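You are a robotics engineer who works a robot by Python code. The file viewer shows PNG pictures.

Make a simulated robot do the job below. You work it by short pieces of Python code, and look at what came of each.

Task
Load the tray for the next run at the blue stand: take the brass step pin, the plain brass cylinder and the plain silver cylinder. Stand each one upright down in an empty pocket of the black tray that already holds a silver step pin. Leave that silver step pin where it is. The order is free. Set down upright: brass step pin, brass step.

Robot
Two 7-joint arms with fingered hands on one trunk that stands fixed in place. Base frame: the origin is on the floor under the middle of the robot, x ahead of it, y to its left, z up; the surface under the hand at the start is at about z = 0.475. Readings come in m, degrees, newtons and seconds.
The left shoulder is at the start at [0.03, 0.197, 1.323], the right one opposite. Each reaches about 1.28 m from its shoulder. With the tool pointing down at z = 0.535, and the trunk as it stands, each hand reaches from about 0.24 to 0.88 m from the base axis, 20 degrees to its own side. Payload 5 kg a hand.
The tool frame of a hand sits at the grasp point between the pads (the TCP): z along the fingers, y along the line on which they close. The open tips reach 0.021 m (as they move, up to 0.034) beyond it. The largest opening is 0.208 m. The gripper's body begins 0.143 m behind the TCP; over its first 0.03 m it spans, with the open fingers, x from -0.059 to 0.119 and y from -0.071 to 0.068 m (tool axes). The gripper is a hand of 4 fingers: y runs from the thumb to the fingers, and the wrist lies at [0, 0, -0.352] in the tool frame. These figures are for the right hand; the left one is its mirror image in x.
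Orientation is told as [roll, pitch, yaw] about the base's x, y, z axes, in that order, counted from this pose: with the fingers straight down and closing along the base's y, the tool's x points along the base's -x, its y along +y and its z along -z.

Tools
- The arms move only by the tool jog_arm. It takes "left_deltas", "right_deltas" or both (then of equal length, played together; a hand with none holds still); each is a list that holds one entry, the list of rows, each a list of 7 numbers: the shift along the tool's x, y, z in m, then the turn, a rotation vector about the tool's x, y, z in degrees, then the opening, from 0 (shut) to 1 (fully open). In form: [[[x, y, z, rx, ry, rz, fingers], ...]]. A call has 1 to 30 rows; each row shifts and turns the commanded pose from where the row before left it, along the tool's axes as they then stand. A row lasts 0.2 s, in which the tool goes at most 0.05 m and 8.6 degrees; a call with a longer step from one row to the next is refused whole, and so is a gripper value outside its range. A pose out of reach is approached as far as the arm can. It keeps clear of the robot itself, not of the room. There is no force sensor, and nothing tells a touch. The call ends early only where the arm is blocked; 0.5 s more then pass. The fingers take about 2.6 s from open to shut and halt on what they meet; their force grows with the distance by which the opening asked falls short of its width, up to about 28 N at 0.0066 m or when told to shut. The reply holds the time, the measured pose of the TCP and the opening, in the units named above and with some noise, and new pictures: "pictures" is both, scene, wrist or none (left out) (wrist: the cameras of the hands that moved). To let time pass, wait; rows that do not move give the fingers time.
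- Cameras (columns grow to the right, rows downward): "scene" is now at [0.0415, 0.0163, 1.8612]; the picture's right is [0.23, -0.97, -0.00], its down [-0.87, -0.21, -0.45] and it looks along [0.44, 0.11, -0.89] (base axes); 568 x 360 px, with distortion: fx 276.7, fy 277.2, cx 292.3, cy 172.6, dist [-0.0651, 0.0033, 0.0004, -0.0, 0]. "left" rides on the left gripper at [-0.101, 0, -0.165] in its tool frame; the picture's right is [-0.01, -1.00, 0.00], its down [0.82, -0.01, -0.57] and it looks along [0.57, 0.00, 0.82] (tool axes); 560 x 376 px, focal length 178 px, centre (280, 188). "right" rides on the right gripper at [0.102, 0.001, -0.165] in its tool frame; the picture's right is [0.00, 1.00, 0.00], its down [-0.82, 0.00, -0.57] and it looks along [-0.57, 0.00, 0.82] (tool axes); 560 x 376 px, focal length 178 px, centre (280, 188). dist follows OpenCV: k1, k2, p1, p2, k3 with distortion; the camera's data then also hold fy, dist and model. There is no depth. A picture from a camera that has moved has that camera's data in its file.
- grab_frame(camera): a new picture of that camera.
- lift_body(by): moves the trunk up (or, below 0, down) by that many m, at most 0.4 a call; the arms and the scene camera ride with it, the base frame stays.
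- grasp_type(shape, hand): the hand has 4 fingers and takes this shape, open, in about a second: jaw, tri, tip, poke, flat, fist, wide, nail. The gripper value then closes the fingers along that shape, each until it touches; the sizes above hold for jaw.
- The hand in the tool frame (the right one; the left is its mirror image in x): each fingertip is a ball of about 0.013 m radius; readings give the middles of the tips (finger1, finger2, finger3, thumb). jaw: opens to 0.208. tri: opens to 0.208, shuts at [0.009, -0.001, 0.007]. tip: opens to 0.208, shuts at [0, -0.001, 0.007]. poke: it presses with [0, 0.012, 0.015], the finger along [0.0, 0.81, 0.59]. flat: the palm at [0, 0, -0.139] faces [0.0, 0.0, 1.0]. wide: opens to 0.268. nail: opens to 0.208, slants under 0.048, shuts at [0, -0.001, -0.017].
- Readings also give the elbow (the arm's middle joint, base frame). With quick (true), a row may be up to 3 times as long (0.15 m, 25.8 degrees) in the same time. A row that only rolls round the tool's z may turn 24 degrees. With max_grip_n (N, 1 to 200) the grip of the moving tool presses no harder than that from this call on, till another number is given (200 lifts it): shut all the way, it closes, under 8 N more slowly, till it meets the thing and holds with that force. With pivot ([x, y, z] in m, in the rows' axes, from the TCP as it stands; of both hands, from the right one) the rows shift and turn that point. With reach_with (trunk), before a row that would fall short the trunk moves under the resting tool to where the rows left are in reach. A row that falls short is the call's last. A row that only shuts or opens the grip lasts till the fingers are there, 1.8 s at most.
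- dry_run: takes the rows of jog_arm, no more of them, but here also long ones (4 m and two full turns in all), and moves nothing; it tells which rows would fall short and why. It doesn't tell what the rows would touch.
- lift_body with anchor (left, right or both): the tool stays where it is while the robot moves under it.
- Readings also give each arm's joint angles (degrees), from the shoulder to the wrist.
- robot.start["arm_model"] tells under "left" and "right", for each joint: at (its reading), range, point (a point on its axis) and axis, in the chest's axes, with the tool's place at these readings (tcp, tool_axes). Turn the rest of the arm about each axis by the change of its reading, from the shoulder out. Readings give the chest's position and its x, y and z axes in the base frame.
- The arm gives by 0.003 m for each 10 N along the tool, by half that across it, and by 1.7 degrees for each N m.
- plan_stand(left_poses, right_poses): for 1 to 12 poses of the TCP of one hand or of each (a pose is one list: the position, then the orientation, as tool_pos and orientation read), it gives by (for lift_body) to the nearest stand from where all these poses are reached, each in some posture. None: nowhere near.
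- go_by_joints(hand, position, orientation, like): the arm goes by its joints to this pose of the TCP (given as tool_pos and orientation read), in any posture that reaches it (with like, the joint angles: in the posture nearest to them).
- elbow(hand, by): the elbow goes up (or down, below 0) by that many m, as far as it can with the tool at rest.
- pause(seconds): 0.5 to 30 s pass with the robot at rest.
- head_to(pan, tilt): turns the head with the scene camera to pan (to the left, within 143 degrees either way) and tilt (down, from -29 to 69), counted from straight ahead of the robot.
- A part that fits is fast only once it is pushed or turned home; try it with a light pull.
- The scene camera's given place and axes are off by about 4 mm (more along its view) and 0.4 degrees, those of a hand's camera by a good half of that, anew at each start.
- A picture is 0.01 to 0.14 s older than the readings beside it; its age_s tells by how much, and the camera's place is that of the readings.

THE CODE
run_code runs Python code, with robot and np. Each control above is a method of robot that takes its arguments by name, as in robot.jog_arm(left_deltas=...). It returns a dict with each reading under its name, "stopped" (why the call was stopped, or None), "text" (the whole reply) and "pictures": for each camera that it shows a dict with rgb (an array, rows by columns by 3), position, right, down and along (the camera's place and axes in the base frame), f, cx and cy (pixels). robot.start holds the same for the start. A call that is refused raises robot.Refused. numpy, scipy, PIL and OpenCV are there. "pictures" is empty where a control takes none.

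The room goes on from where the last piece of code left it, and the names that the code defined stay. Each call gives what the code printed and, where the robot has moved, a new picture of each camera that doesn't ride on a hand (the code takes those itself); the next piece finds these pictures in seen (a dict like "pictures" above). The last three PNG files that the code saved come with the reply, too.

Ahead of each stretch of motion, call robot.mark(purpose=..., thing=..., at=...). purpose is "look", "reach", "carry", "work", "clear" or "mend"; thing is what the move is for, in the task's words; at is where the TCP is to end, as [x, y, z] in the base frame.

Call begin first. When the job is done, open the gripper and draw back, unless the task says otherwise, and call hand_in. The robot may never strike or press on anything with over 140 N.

Request:
begin()

```text
The code runs in /workdir/runs/start0.
clock: 0.0
left_tool_pos: [0.6251, 0.3767, 0.744]
left_orientation: [-0.1, 0.0, 0.0]
left_width: 0.208
left_shape: jaw
left_fingertips: [[-0.0375, 0.1167, 0.0079], [-0.0001, 0.1165, 0.0081], [0.0368, 0.1162, 0.0078], [-0.0003, -0.1205, 0.0063]]
left_joint angles: [5.1, 58.2, -23.3, 100.4, 1.8, 17.4, 71.4]
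left_elbow: [0.4545, 0.321, 1.512]
right_tool_pos: [0.7657, -0.1438, 0.7745]
right_orientation: [-0.1, 0.0, -0.2]
right_width: 0.2077
right_shape: jaw
right_fingertips: [[0.0376, 0.1156, 0.0094], [0.0005, 0.116, 0.0094], [-0.0364, 0.1159, 0.0091], [0.0, -0.1181, 0.0056]]
right_joint angles: [-1.6, 66.6, -4.4, 80.9, -28.2, 35.6, -66.6]
right_elbow: [0.4868, -0.2404, 1.4696]
trunk travel left (down, up): [-0.175, 0.315]
chest position: [0.0068, 0.0001, 1.3213]
chest axes: [[1.0, -0.0004, -0.0048], [0.0004, 1.0, -0.0008], [0.0048, 0.0008, 1.0]]
head pan, tilt: [13.4, 62.7]
at 0 s; pictures: scene
```

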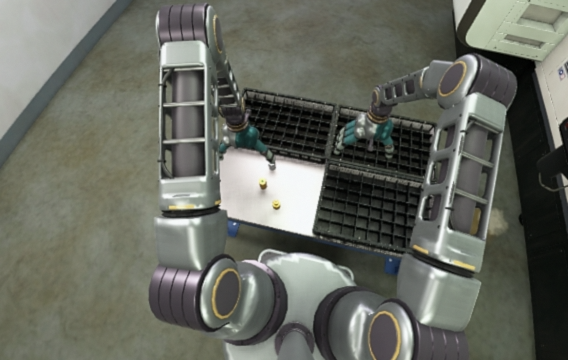

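```python
import numpy as np, cv2
from PIL import Image
print(robot.start.keys())
print(robot.start['arm_model'])
def save(p,name,scale=2,crop=None):
    im=Image.fromarray(p['rgb'])
    if crop: im=im.crop(crop)
    im=im.resize((int(im.width*scale),int(im.height*scale)),Image.BICUBIC)
    im.save(name)
P0={}
for c in ['scene','left','right']:
    r=robot.grab_frame(camera=c)
    p=r['pictures'][c]; P0[c]=p
    print(c,{k:v for k,v in p.items() if k!='rgb'})
save(P0['scene'],'s.png',5,(190,70,450,290))
save(P0['left'],'l.png',2.5)
save(P0['right'],'r.png',2.5)
```

```text
dict_keys(['stopped', 'text', 'clock', 'left_tool_pos', 'left_orientation', 'left_width', 'left_shape', 'left_fingertips', 'left_joint angles', 'left_elbow', 'right_tool_pos', 'right_orientation', 'right_width', 'right_shape', 'right_fingertips', 'right_joint angles', 'right_elbow', 'trunk travel left (down, up)', 'chest position', 'chest axes', 'head pan, tilt', 'pictures', 'arm_model'])
{'left': {'at': [5.08, 58.21, -23.3, 100.4, 1.84, 17.39, 71.43], 'range': [[-129.0, 129.0], [-84.0, 118.0], [-147.0, 147.0], [2.0, 147.0], [-164.0, 164.0], [-115.0, 115.0], [-172.0, 172.0]], 'point': [[0.0245, 0.1349, -0.1653], [0.0236, 0.1958, 0.002], [0.1448, 0.2318, 0.0699], [0.4471, 0.322, 0.1905], [0.5275, 0.3473, 0.0692], [0.615, 0.3761, -0.2166], [0.6156, 0.3761, -0.2866]], 'axis': [[-0.0045, 0.3422, 0.9396], [-0.0869, 0.936, -0.3412], [-0.8444, -0.2509, -0.4733], [-0.2889, 0.9573, 0.0078], [-0.2914, -0.0957, 0.9518], [-0.318, 0.9481, -0.002], [-0.0085, -0.0007, 1.0]], 'slides': [False, False, False, False, False, False, False], 'tcp': [0.618, 0.3763, -0.5688], 'tool_axes': [[-1.0, 0.0005, -0.0085], [0.0005, 1.0, 0.0007], [0.0085, 0.0007, -1.0]]}, 'right': {'at': [-1.62, 66.59, -4.43, 80.9, -28.2, 35.61, -66.62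], 'range': [[-129.0, 129.0], [-84.0, 118.0], [-147.0, 147.0], [2.0, 147.0], [-164.0, 164.0], [-115.0, 115.0], [-172.0, 172.0]], 'point': [[0.0245, -0.1368, -0.1655], [0.0237, -0.1979, 0.0017], [0.155, -0.214, 0.0571], [0.479, -0.2407, 0.1486], [0.5918, -0.2145, 0.0569], [0.7546, -0.145, -0.1857], [0.7552, -0.1449, -0.2557]], 'axis': [[0.0045, 0.3436, -0.9391], [-0.0299, 0.9387, 0.3434], [0.9155, -0.1122, 0.3864], [0.0012, 0.9611, 0.2762], [0.5421, 0.2314, -0.8078], [-0.3961, 0.9182, -0.0027], [0.0092, 0.001, -1.0]], 'slides': [False, False, False, False, False, False, False], 'tcp': [0.7578, -0.1446, -0.5378], 'tool_axes': [[-1.0, 0.0008, -0.0092], [0.0008, 1.0, 0.001], [0.0092, 0.001, -1.0]]}}
scene {'position': array([0.0415, 0.0163, 1.8612]), 'right': array([ 2.311e-01, -9.729e-01, -3.000e-04]), 'down': array([-0.8666, -0.2057, -0.4546]), 'along': array([ 0.4422,  0.1053, -0.8907]), 'f': 276.7, 'cx': 292.3, 'cy': 172.6, 'fy': 277.2, 'dist': array([-0.0651,  0.0033,  0.0004, -0.    ,  0.    ]), 'model': 'radial', 'age_s': 0.032}
left {'position': array([0.7267, 0.3785, 0.9082]), 'right': array([ 3.7e-03, -1.0e+00,  5.0e-04]), 'down': array([-0.8196, -0.0028,  0.5729]), 'along': array([-0.5729, -0.0025, -0.8196]), 'f': 177.5, 'cx': 280.0, 'cy': 188.0, 'age_s': 0.038}
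right {'position': array([ 0.6646, -0.1438,  0.9388]), 'right': array([ 0.0071,  1.    , -0.001 ]), 'down': array([ 0.8206, -0.0053,  0.5715]), 'along': array([ 0.5714, -0.0048, -0.8206]), 'f': 177.5, 'cx': 280.0, 'cy': 188.0, 'age_s': 0.046}
at 0 s; pictures: s.png, l.png, r.png
```

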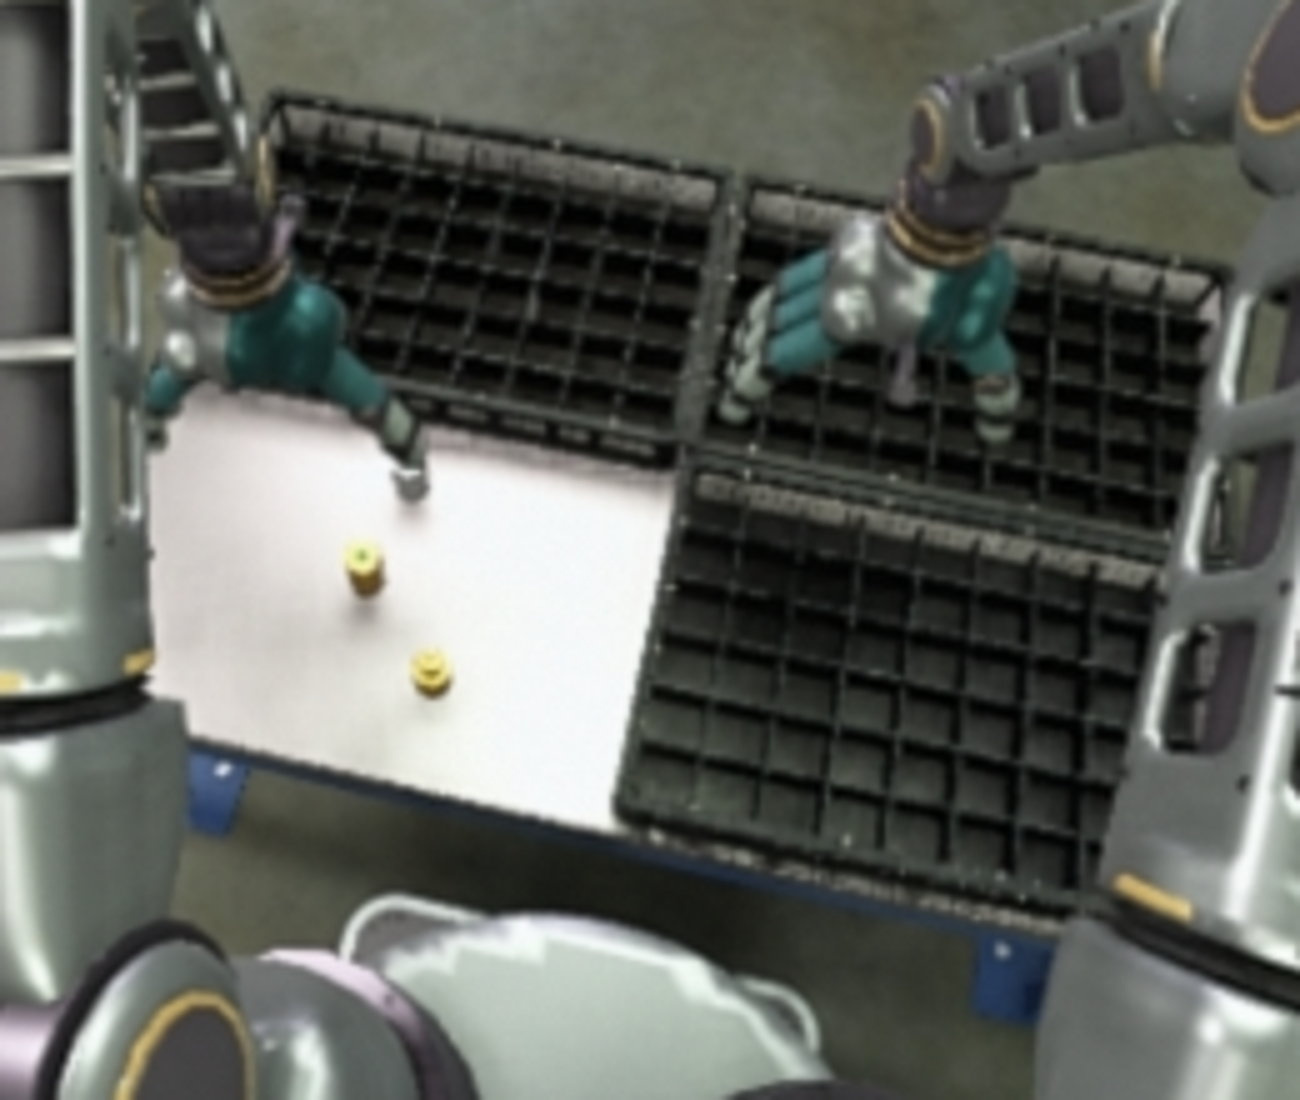

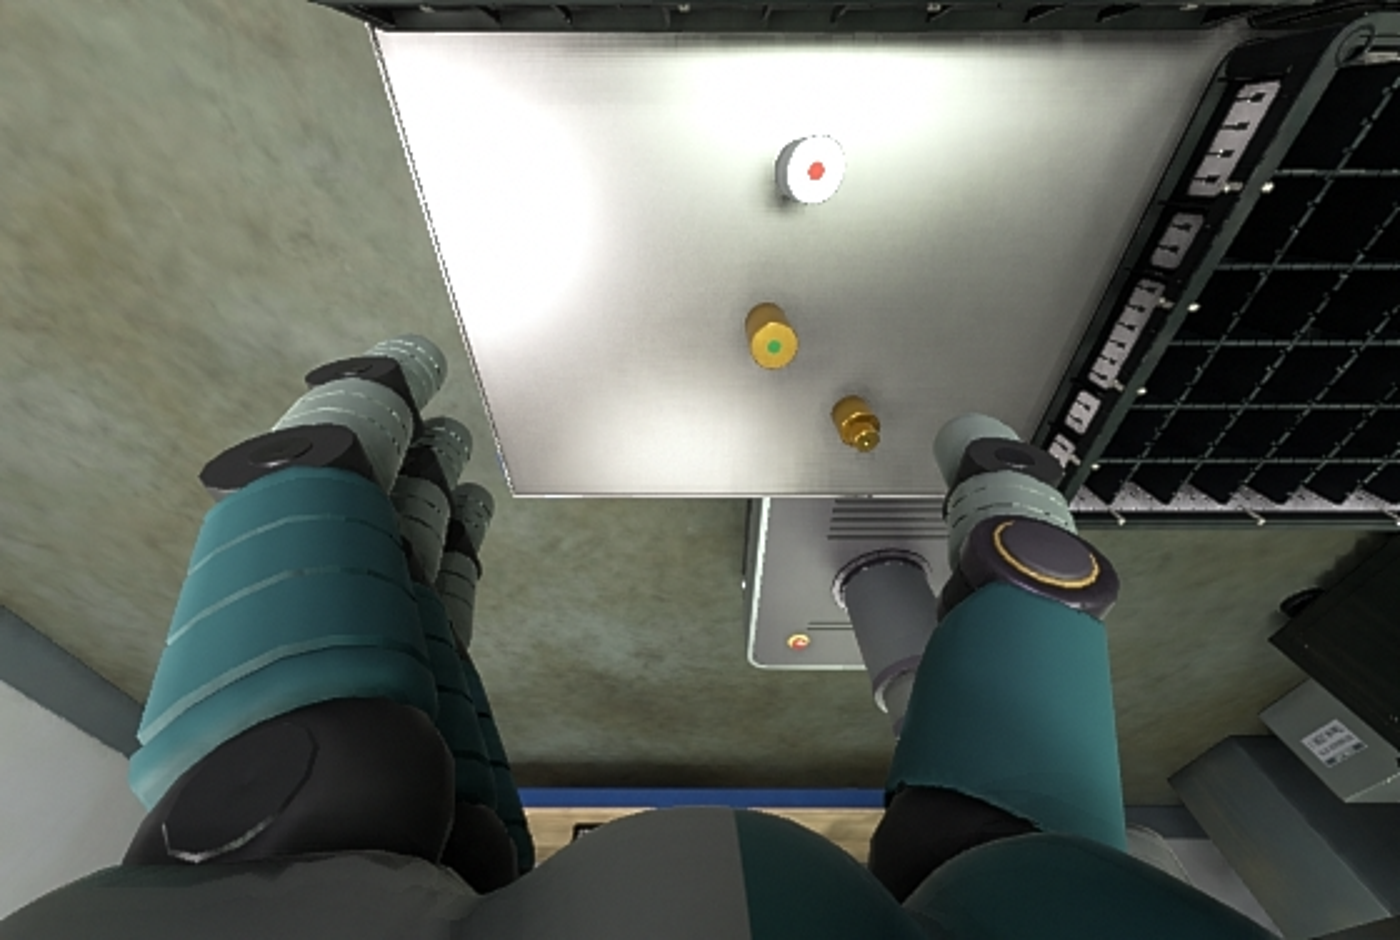

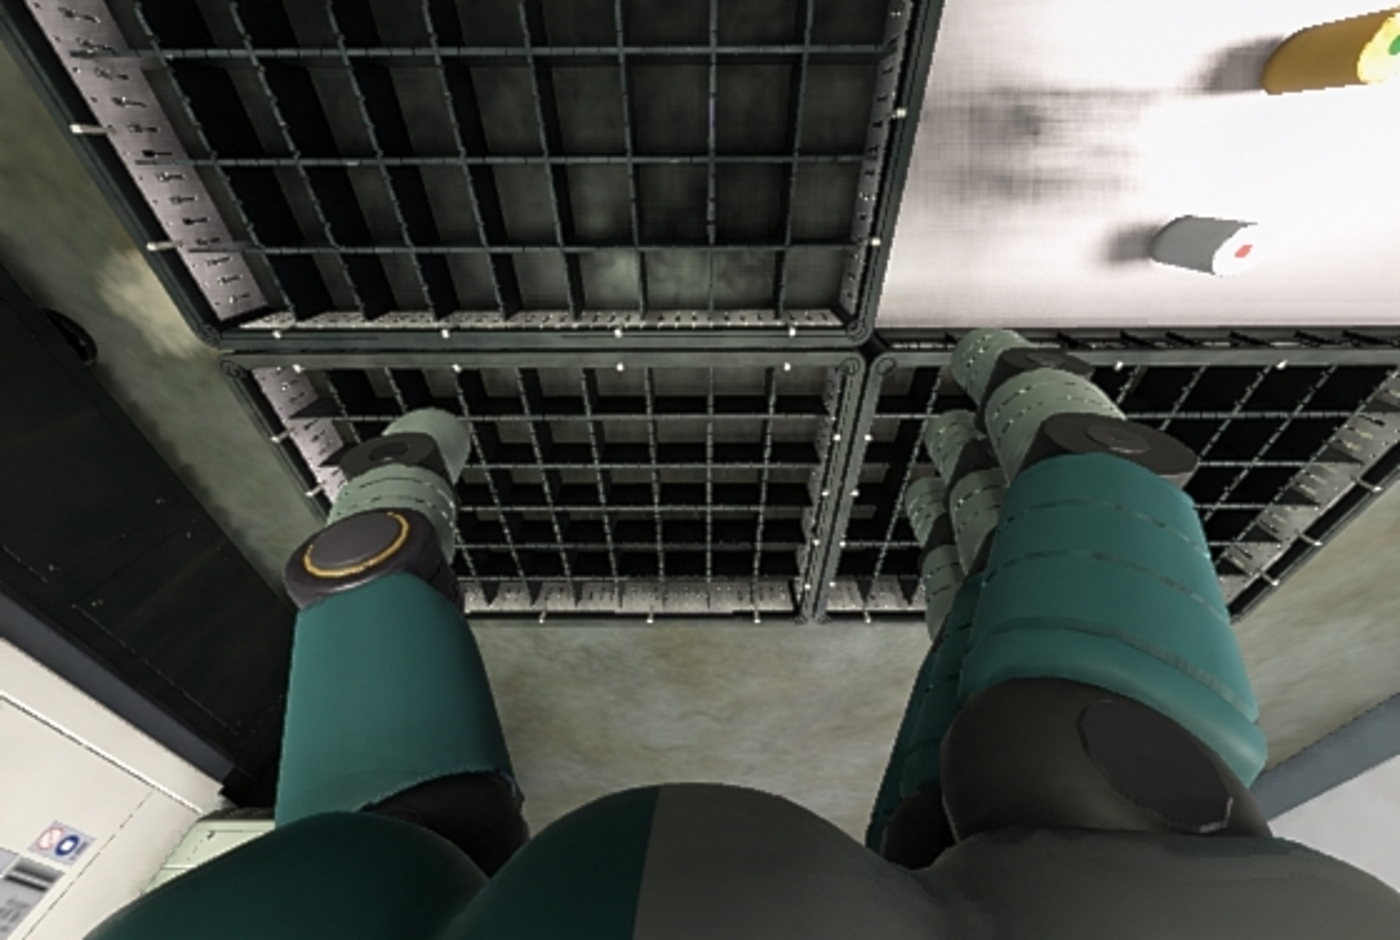

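```python
def enh(p,name,scale=2,crop=None,g=0.5):
    a=(255*(p['rgb']/255.)**g).astype(np.uint8)
    save({'rgb':a},name,scale,crop)
def avg(c,n=6):
    ims=[]
    for i in range(n):
        p=robot.grab_frame(camera=c)['pictures'][c]; ims.append(p['rgb'].astype(float))
    q=dict(p); q['rgb']=np.mean(ims,0).round().astype(np.uint8); return q
A0={c:avg(c) for c in ['scene','left','right']}
enh(A0['scene'],'s.png',6,(220,75,450,270))
enh(A0['right'],'r.png',4,(200,110,560,270))
enh(A0['left'],'l.png',4,(260,0,560,230))
```

```text
at 0 s; pictures: s.png, r.png, l.png
```

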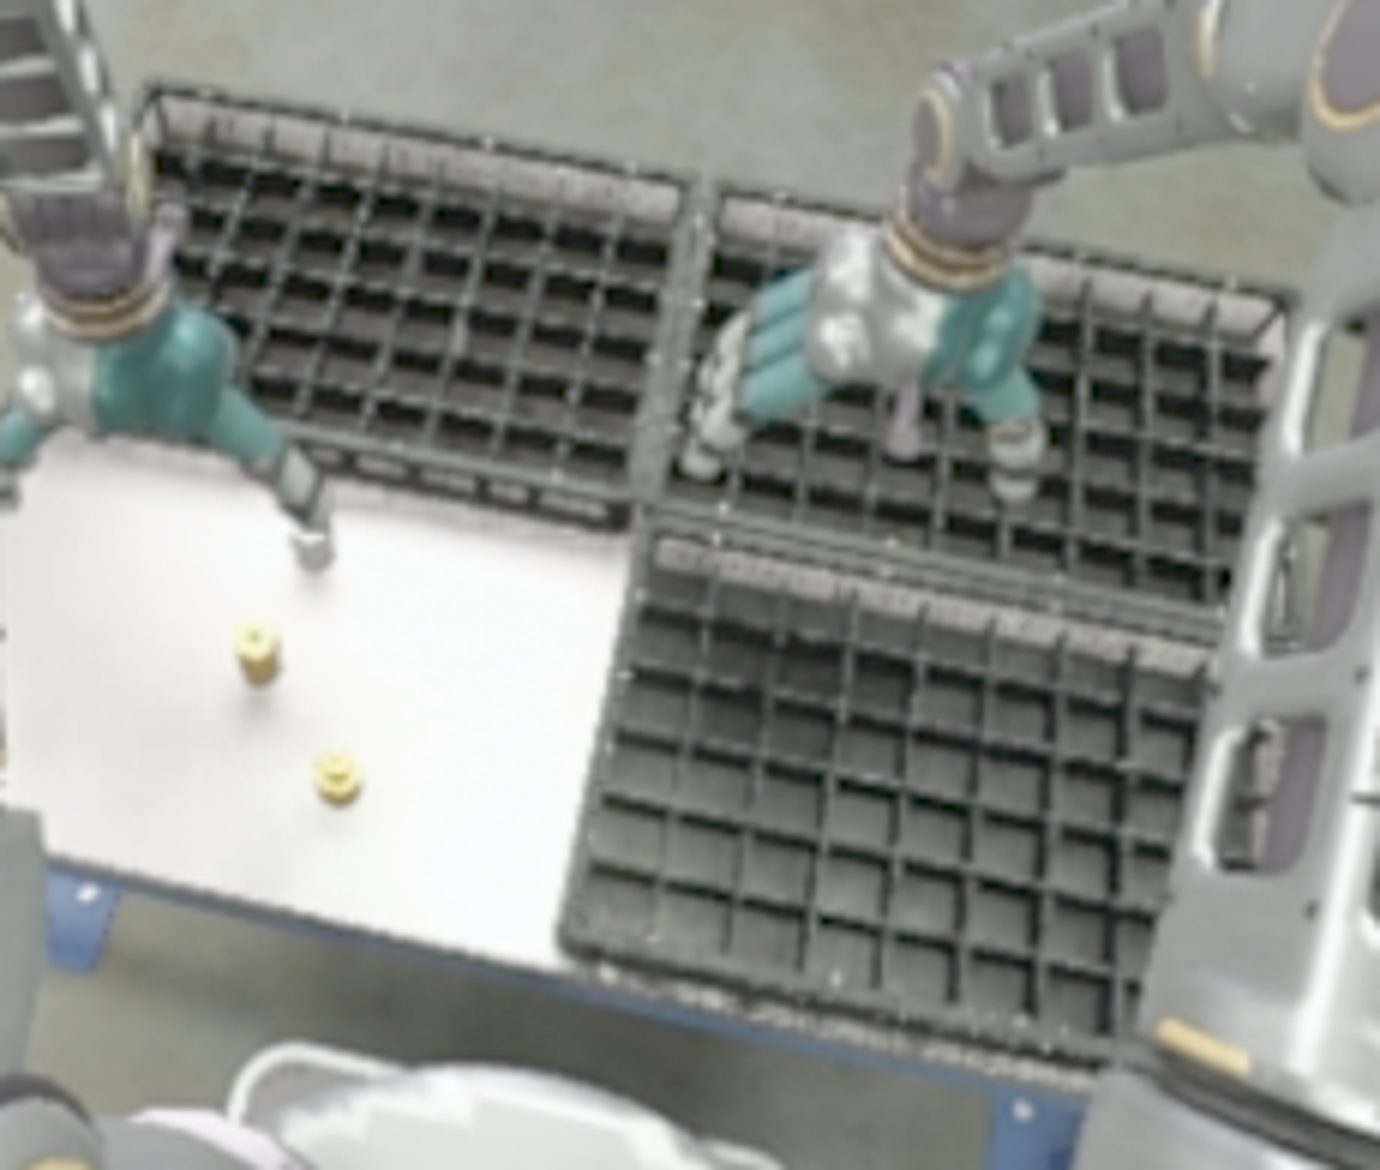

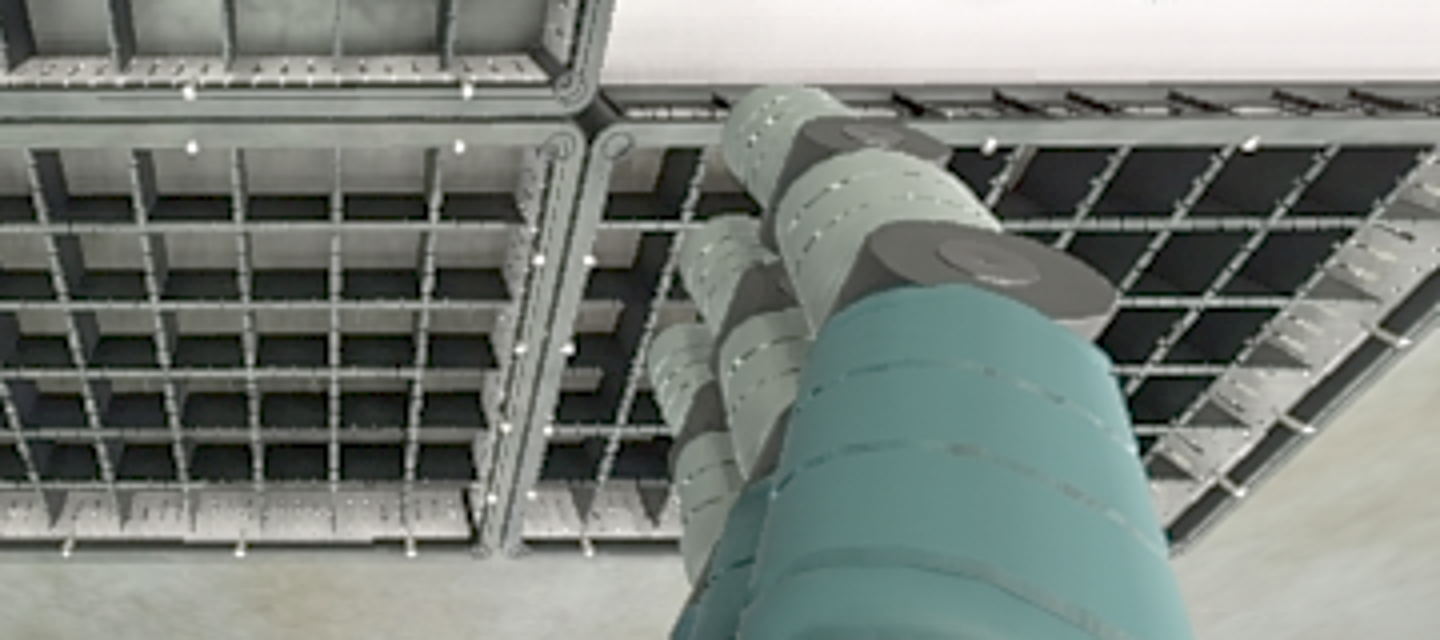

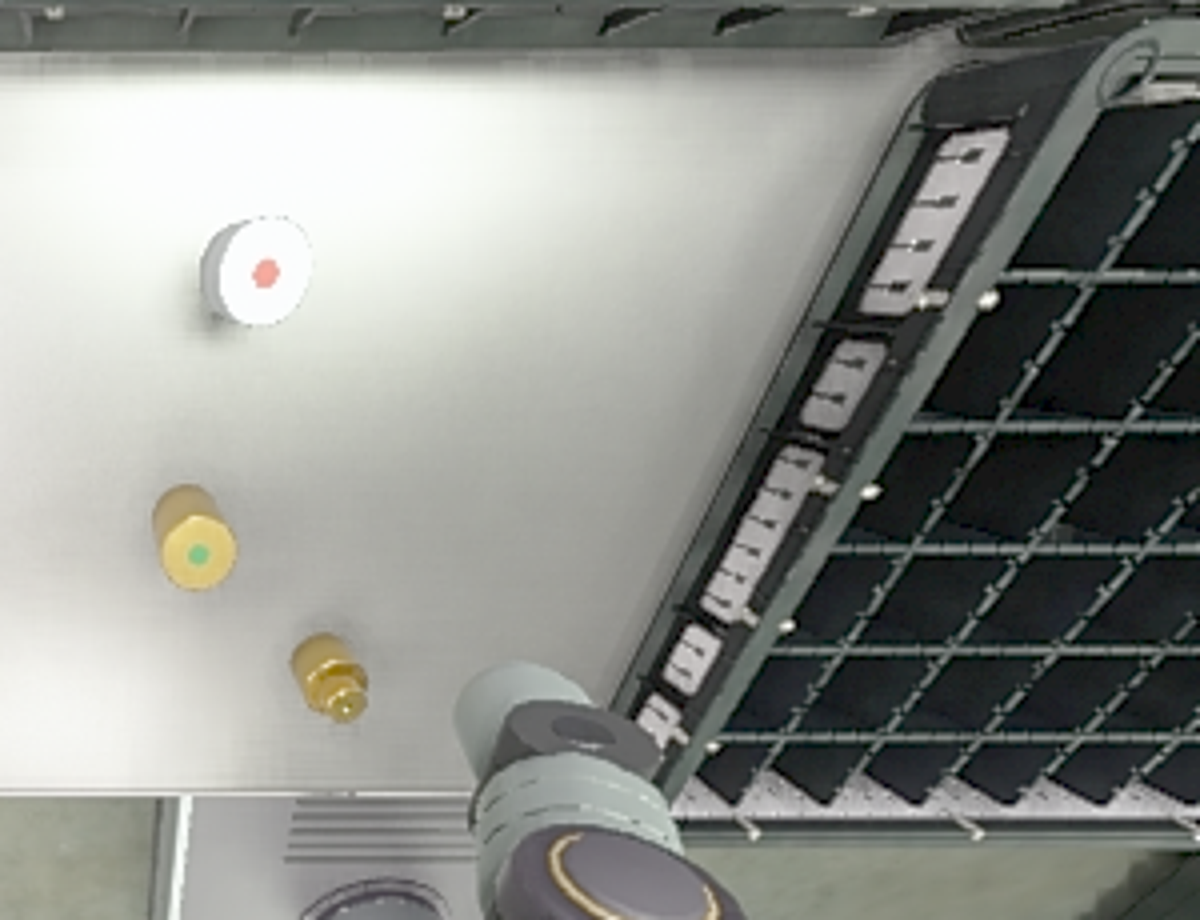

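```python
def proj(p,X):
    X=np.asarray(X,float); d=X-p['position']
    z=d@p['along']; x=d@p['right']/z; y=d@p['down']/z
    if 'dist' in p:
        k1,k2,p1,p2,k3=p['dist']; r2=x*x+y*y; s=1+k1*r2+k2*r2**2+k3*r2**3
        x,y=x*s+2*p1*x*y+p2*(r2+2*x*x), y*s+p1*(r2+2*y*y)+2*p2*x*y
    return np.stack([p['cx']+p['f']*x,p['cy']+p.get('fy',p['f'])*y],-1)
def ray(p,u,v):
    x=(u-p['cx'])/p['f']; y=(v-p['cy'])/p.get('fy',p['f'])
    if 'dist' in p:
        x,y=cv2.undistortPoints(np.array([[[x,y]]],float),np.eye(3),np.array(p['dist'],float))[0,0]
    d=p['along']+x*p['right']+y*p['down']; return d/np.linalg.norm(d)
def onz(p,u,v,z):
    d=ray(p,u,v); return p['position']+d*(z-p['position'][2])/d[2]
def tri(obs):
    A=np.zeros((3,3));b=np.zeros(3)
    for p,u,v in obs:
        d=ray(p,u,v);M=np.eye(3)-np.outer(d,d);A+=M;b+=M@p['position']
    X=np.linalg.solve(A,b)
    return X,[ (proj(p,X)-[u,v]).round(1) for p,u,v in obs]
def ortho(p,z,xr=(0.25,1.2),yr=(-0.65,0.65),res=0.001,g=0.5,grid=0.1):
    xs=np.arange(xr[1],xr[0],-res); ys=np.arange(yr[1],yr[0],-res)
    Xg,Yg=np.meshgrid(xs,ys,indexing='ij')
    X=np.stack([Xg,Yg,np.full_like(Xg,z)],-1)
    uv=proj(p,X).astype(np.float32)
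    bad=((X-p['position'])@p['along'])<0.01
    a=(255*(p['rgb']/255.)**g).astype(np.uint8)
    o=cv2.remap(a,uv[...,0],uv[...,1],cv2.INTER_CUBIC); o[bad]=0
    if grid:
        for x in np.arange(np.ceil(xr[0]/grid)*grid,xr[1],grid):
            r=int(round((xr[1]-x)/res)); cv2.line(o,(0,r),(12,r),(255,0,0),1); cv2.putText(o,'%.2f'%x,(14,r+4),0,0.4,(255,0,0),1)
        for y in np.arange(np.ceil(yr[0]/grid)*grid,yr[1],grid):
            c=int(round((yr[1]-y)/res)); cv2.line(o,(c,0),(c,12),(255,0,0),1); cv2.putText(o,'%.2f'%y,(c-15,25),0,0.4,(255,0,0),1)
    return o
L,Rr,S=A0['left'],A0['right'],A0['scene']
print('silver top',tri([(L,260+266/4-.5,273/4-.5),(Rr,1243/2.5-.5,251/2.5-.5)]))
print('brass top',tri([(L,260+198/4-.5,554/4-.5),(Rr,1397/2.5-.5,45/2.5-.5),(S,220+257/6-.5,75+637/6-.5)]))
print('pin top',tri([(L,260+346/4-.5,706/4-.5),(S,220+337/6-.5,75+768/6-.5)]))
print('tray corner',tri([(L,260+1128/4-.5,72/4-.5),(Rr,200+574/4-.5,110+90/4-.5)]))
for n,p in [('s',S),('l',L),('r',Rr)]:
    Image.fromarray(ortho(p,0.525)).save(n+'.png')
```

```text
silver top (array([0.72441543, 0.29847252, 0.53790071]), [array([ 0.5, -2. ]), array([ 1.1, -1.6])])
brass top (array([0.60559847, 0.31414234, 0.544775  ]), [array([ 1.8, -2.5]), array([4.5, 0. ]), array([-0.3,  1.1])])
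pin top (array([0.50910128, 0.21722549, 0.54407108]), [array([ 1.2, -0.5]), array([-0.5,  0.2])])
tray corner (array([ 0.78550757, -0.00723005,  0.55014828]), [array([ 1.1, -1.2]), array([ 0.2, -0.6])])
at 0 s; pictures: s.png, l.png, r.png
```

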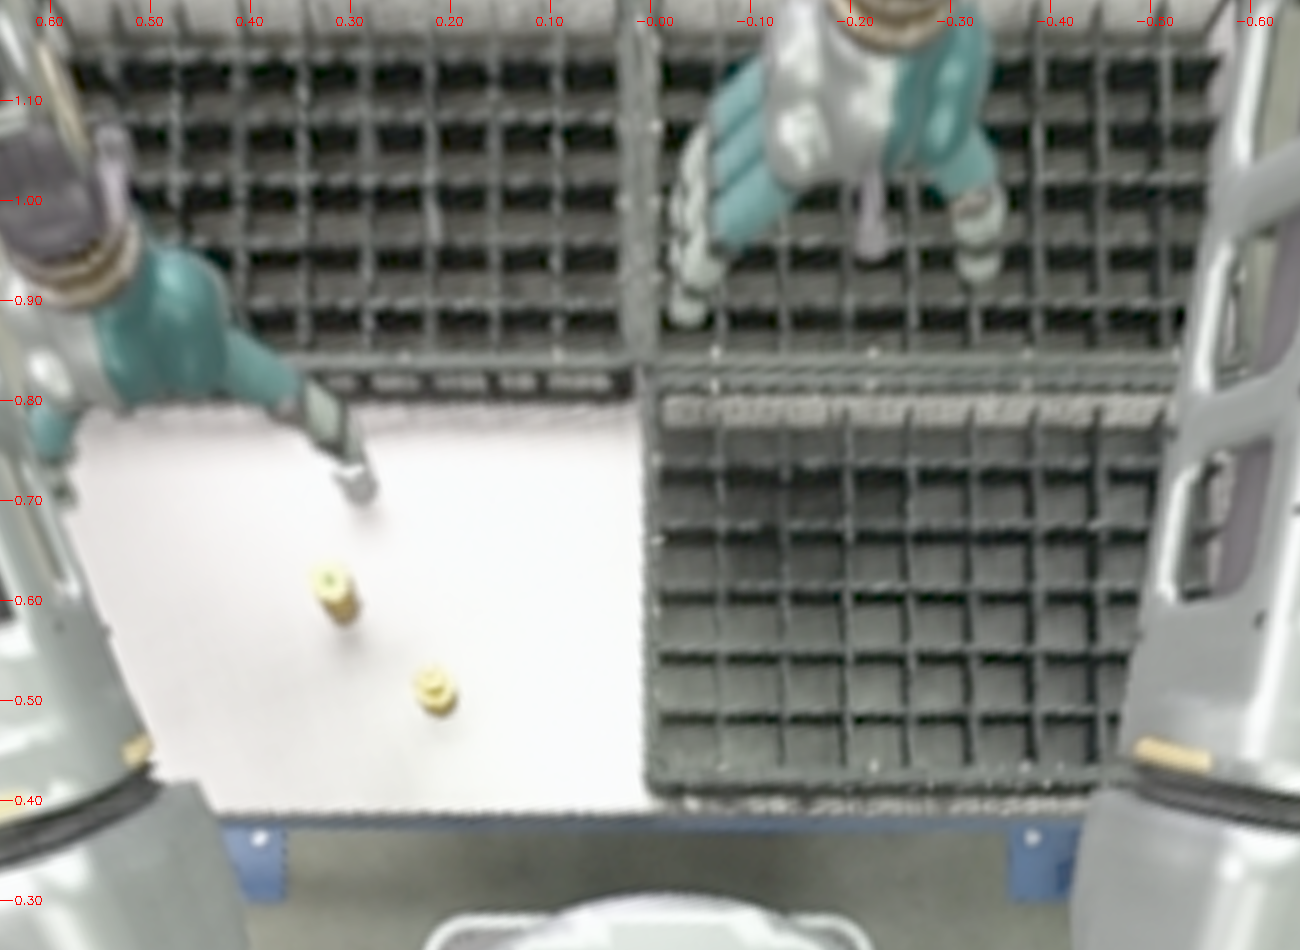

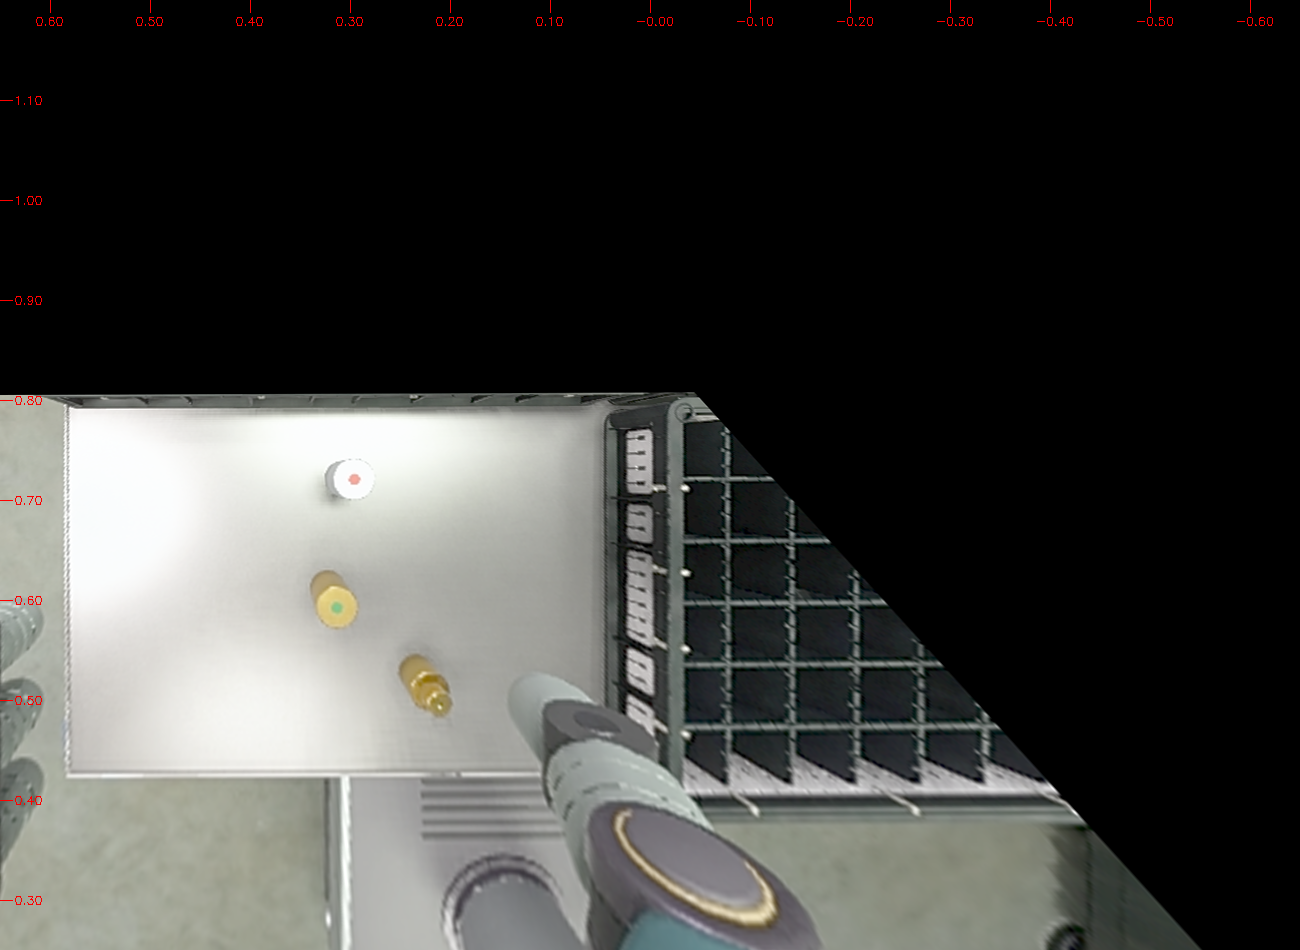

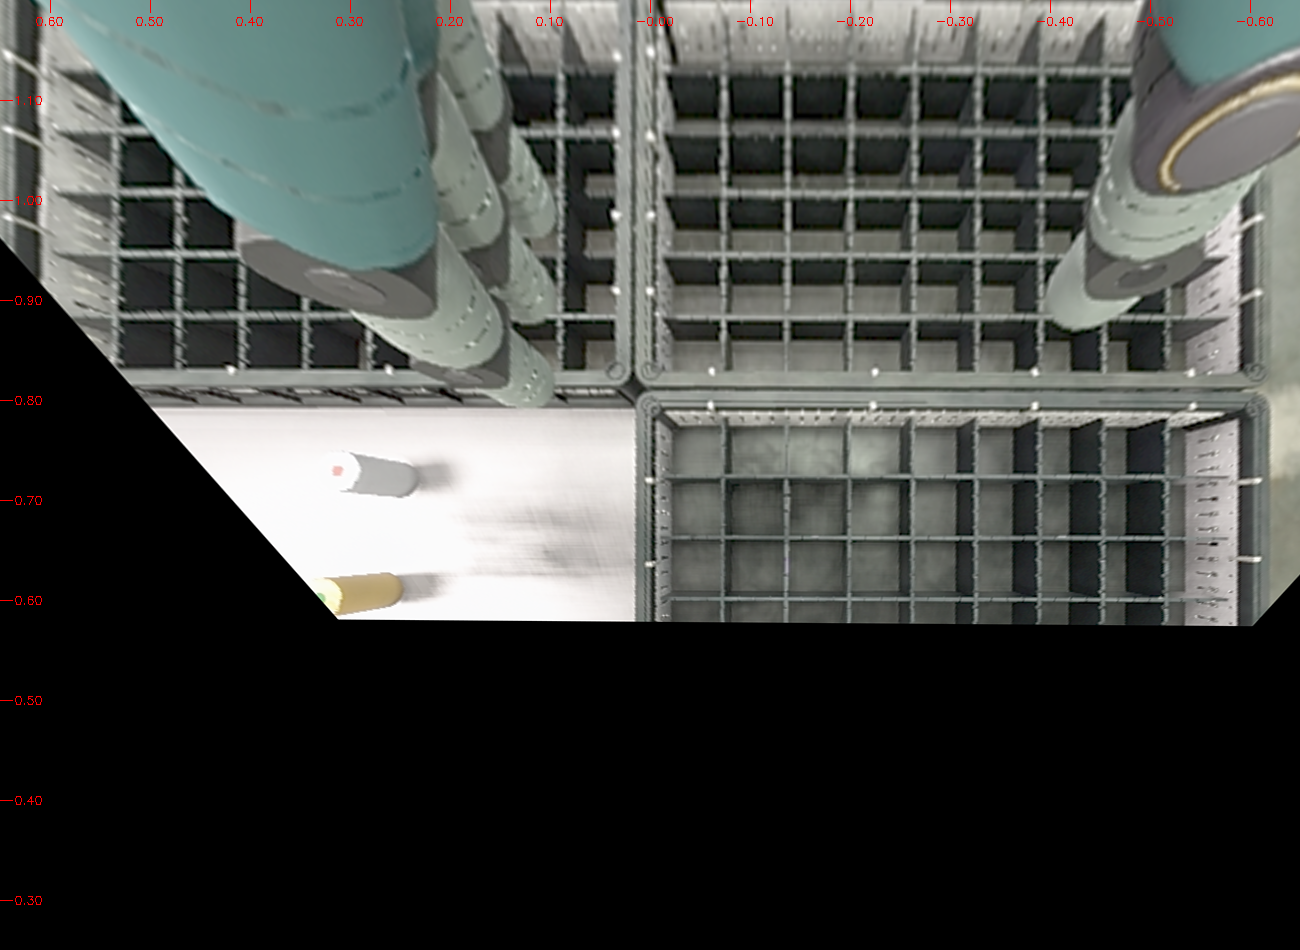

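```python
def zoom(p,crop,scale,g=1.0,curves=(),pts=(),interp=cv2.INTER_CUBIC,tick=5):
    x0,y0,x1,y1=crop
    a=(255*(p['rgb'][y0:y1,x0:x1]/255.)**g).astype(np.uint8)
    o=cv2.resize(a,None,fx=scale,fy=scale,interpolation=interp)
    T=lambda uv:((np.asarray(uv)-[x0,y0]+0.5)*scale-0.5)
    for C,col in curves:
        q=T(proj(p,C)); cv2.polylines(o,[np.round(q*16).astype(np.int32)],False,col,1,cv2.LINE_AA,4)
    for X,col in pts:
        q=T(proj(p,X)); cv2.circle(o,tuple(np.round(q).astype(int)),3,col,-1)
    if tick:
        for u in range((x0//tick+1)*tick,x1,tick):
            c=int((u-x0+.5)*scale); cv2.line(o,(c,0),(c,6),(255,0,0),1)
            if u%(2*tick)==0: cv2.putText(o,str(u),(c-12,18),0,0.4,(255,0,0),1)
        for v in range((y0//tick+1)*tick,y1,tick):
            c=int((v-y0+.5)*scale); cv2.line(o,(0,c),(6,c),(255,0,0),1)
            if v%(2*tick)==0: cv2.putText(o,str(v),(8,c+4),0,0.4,(255,0,0),1)
    return o
def circ(x,y,z,r):
    t=np.linspace(0,2*np.pi,60); return np.stack([x+r*np.cos(t),y+r*np.sin(t),z+0*t],1)
def hcat(ims):
    h=max(i.shape[0] for i in ims)
    return np.hstack([np.pad(i,((0,h-i.shape[0]),(0,4),(0,0))) for i in ims])
Image.fromarray(hcat([zoom(L,(302,46,346,90),12),zoom(L,(288,112,328,156),12),zoom(L,(324,148,360,190),12)])).save('a.png')
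Image.fromarray(hcat([zoom(Rr,(450,75,515,120),11),zoom(Rr,(495,0,560,45),11)])).save('b.png')
```

```text
at 0 s; pictures: a.png, b.png
```

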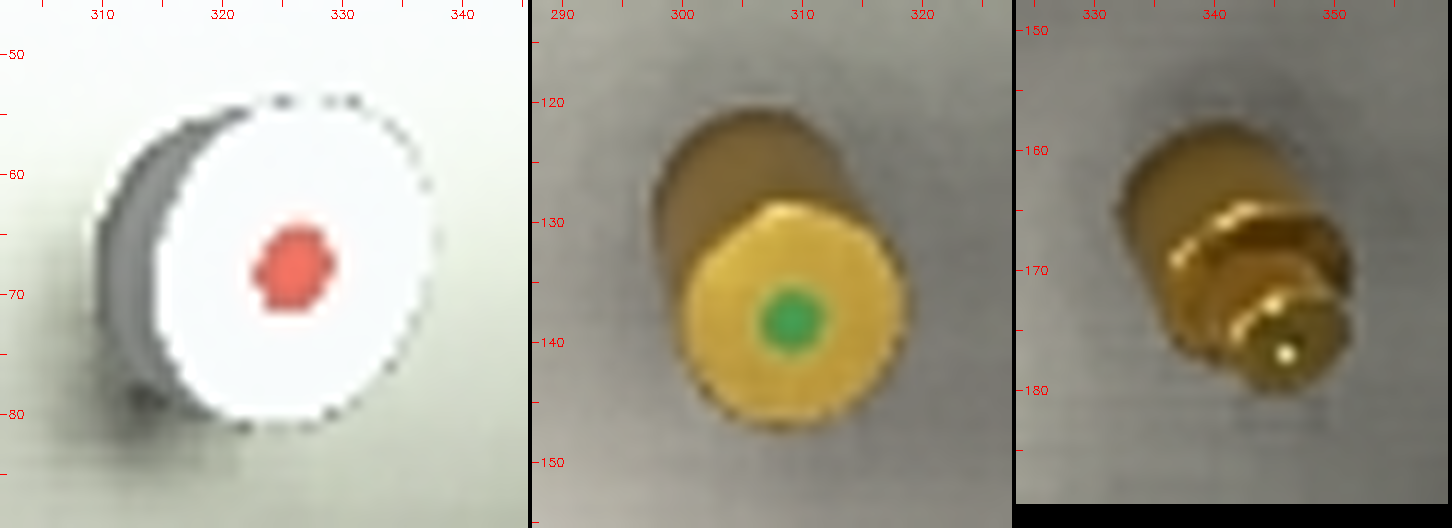

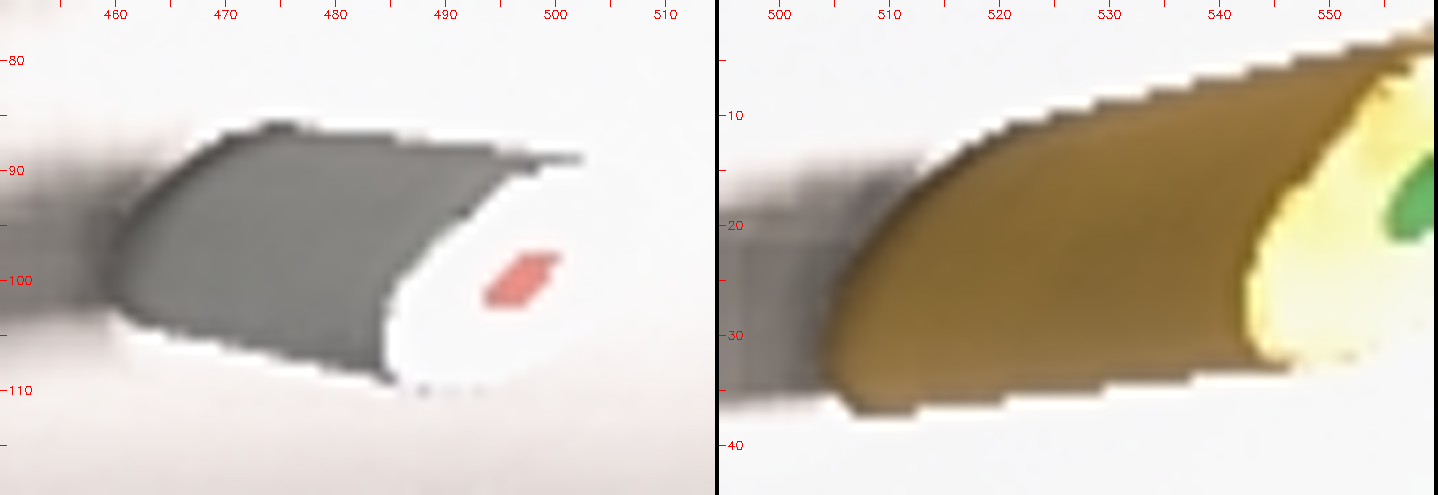

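```python
from scipy.optimize import least_squares
def fitcyl(p,rings,x0,z0=0.475):
    # rings: list of (pts, zindex, rindex); params x,y,then zs,rs
    def res(q):
        out=[]
        for pts,zi,ri in rings:
            z=z0 if zi is None else q[zi]; r=0 if ri is None else q[ri]
            for u,v in pts:
                X=onz(p,u,v,z)
                if ri is None: out+= [X[0]-q[0],X[1]-q[1]]
                else: out.append(np.hypot(X[0]-q[0],X[1]-q[1])-r)
        return np.array(out)*1000
    s=least_squares(res,x0); return s.x.round(4),np.abs(s.fun).max().round(2)
def zp(pts,crop0,sc,off=0): return [((a-off)/sc+crop0[0]-.5,b/sc+crop0[1]-.5) for a,b in pts]
# silver
print('silver L',fitcyl(L,[(zp([(97,280),(110,215),(150,155),(200,125),(110,350),(140,395)],(302,46),12),None,3),(zp([(153,290),(175,200),(230,125),(283,100),(350,100),(400,135),(437,240),(390,367),(330,413),(245,430),(180,385)],(302,46),12),2,3),(zp([(294,269)],(302,46),12),2,None)],[.72,.3,.54,.02]))
print('silver R',fitcyl(Rr,[(zp([(110,280),(130,230),(180,175),(240,132),(113,310)],(450,75),11),None,3),(zp([(384,350),(400,285),(450,225),(510,175),(395,380),(425,390)],(450,75),11),2,3),(zp([(521,280)],(450,75),11),2,None)],[.72,.3,.54,.02]))
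print('brass L',fitcyl(L,[(zp([(652,220),(665,165),(710,118),(760,106),(815,125)],(288,112),12,532),None,3),(zp([(685,325),(710,255),(790,202),(870,225),(910,305),(880,385),(785,432),(715,400)],(288,112),12,532),2,3),(zp([(792,320)],(288,112),12,532),2,None)],[.6,.3,.54,.02]))
print('brass R',fitcyl(Rr,[(zp([(826,370),(845,290),(900,210),(980,145),(840,405)],(495,0),11,719),None,3),(zp([(1247,300),(1265,235),(1320,160),(1385,80),(1260,355)],(495,0),11,719),2,3),(zp([(1431,192)],(495,0),11,719),2,None)],[.6,.3,.54,.02]))
print('pin L',fitcyl(L,[(zp([(1119,210),(1135,165),(1175,130),(1220,120),(1265,135)],(324,148),12,1064-48),None,3),(zp([(1170,270),(1200,225),(1250,203),(1310,210),(1353,265),(1175,335),(1215,362)],(324,148),12,1016),2,3),(zp([(1230,345),(1255,303),(1300,288),(1345,310),(1350,345),(1320,385),(1275,397),(1240,378)],(324,148),12,1016),4,5)],[.51,.22,.52,.016,.545,.01]))
```

```text
silver L (array([0.7209, 0.2982, 0.5345, 0.0203]), np.float64(1.35))
silver R (array([0.7275, 0.2994, 0.5365, 0.0208]), np.float64(1.21))
brass L (array([0.5982, 0.3155, 0.5402, 0.02  ]), np.float64(0.75))
brass R (array([0.6042, 0.3162, 0.5372, 0.0205]), np.float64(0.78))
pin L (array([0.5037, 0.2161, 0.5139, 0.0196, 0.5378, 0.0125]), np.float64(0.65))
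at 0 s; pictures: none, as the robot has not moved
```

```python
from scipy.spatial.transform import Rotation as Rot
R0=np.diag([-1.,1,-1])
def Rof(o): return Rot.from_euler('xyz',o,degrees=True).as_matrix()@R0
print('floor line scene',[onz(S,u,v,0).round(2) for u,v in [(455,50),(505,150),(530,330)]])
print('floor line right',[onz(Rr,u/2.5,v/2.5,0).round(2) for u,v in [(0,90),(150,380),(280,590)]])
enh(S,'s.png',4,(400,0,568,300),0.7)
enh(Rr,'r.png',4,(0,0,160,376),0.7)
enh(L,'l.png',4,(440,180,560,376),0.7)
d=R0.T@np.array([0.60-0.7657,-0.38+0.1438,0.0])
print(robot.dry_run(right_deltas=[[list(d)+[0,0,0,1]]])['text'])
```

```text
floor line scene [array([ 2.72, -1.06,  0.  ]), array([ 1.57, -1.42, -0.  ]), array([ 0.24, -1.45,  0.  ])]
floor line right [array([ 0.56, -1.28, -0.  ]), array([ 1.06, -1.39, -0.  ]), array([ 1.77, -1.49,  0.  ])]
every row is in reach
right fingertips at the last pose, as now bent (base frame): [[0.561, -0.264, 0.767], [0.598, -0.264, 0.767], [0.635, -0.264, 0.767], [0.598, -0.499, 0.77]]
at 0 s; pictures: scene, s.png, r.png, l.png
```

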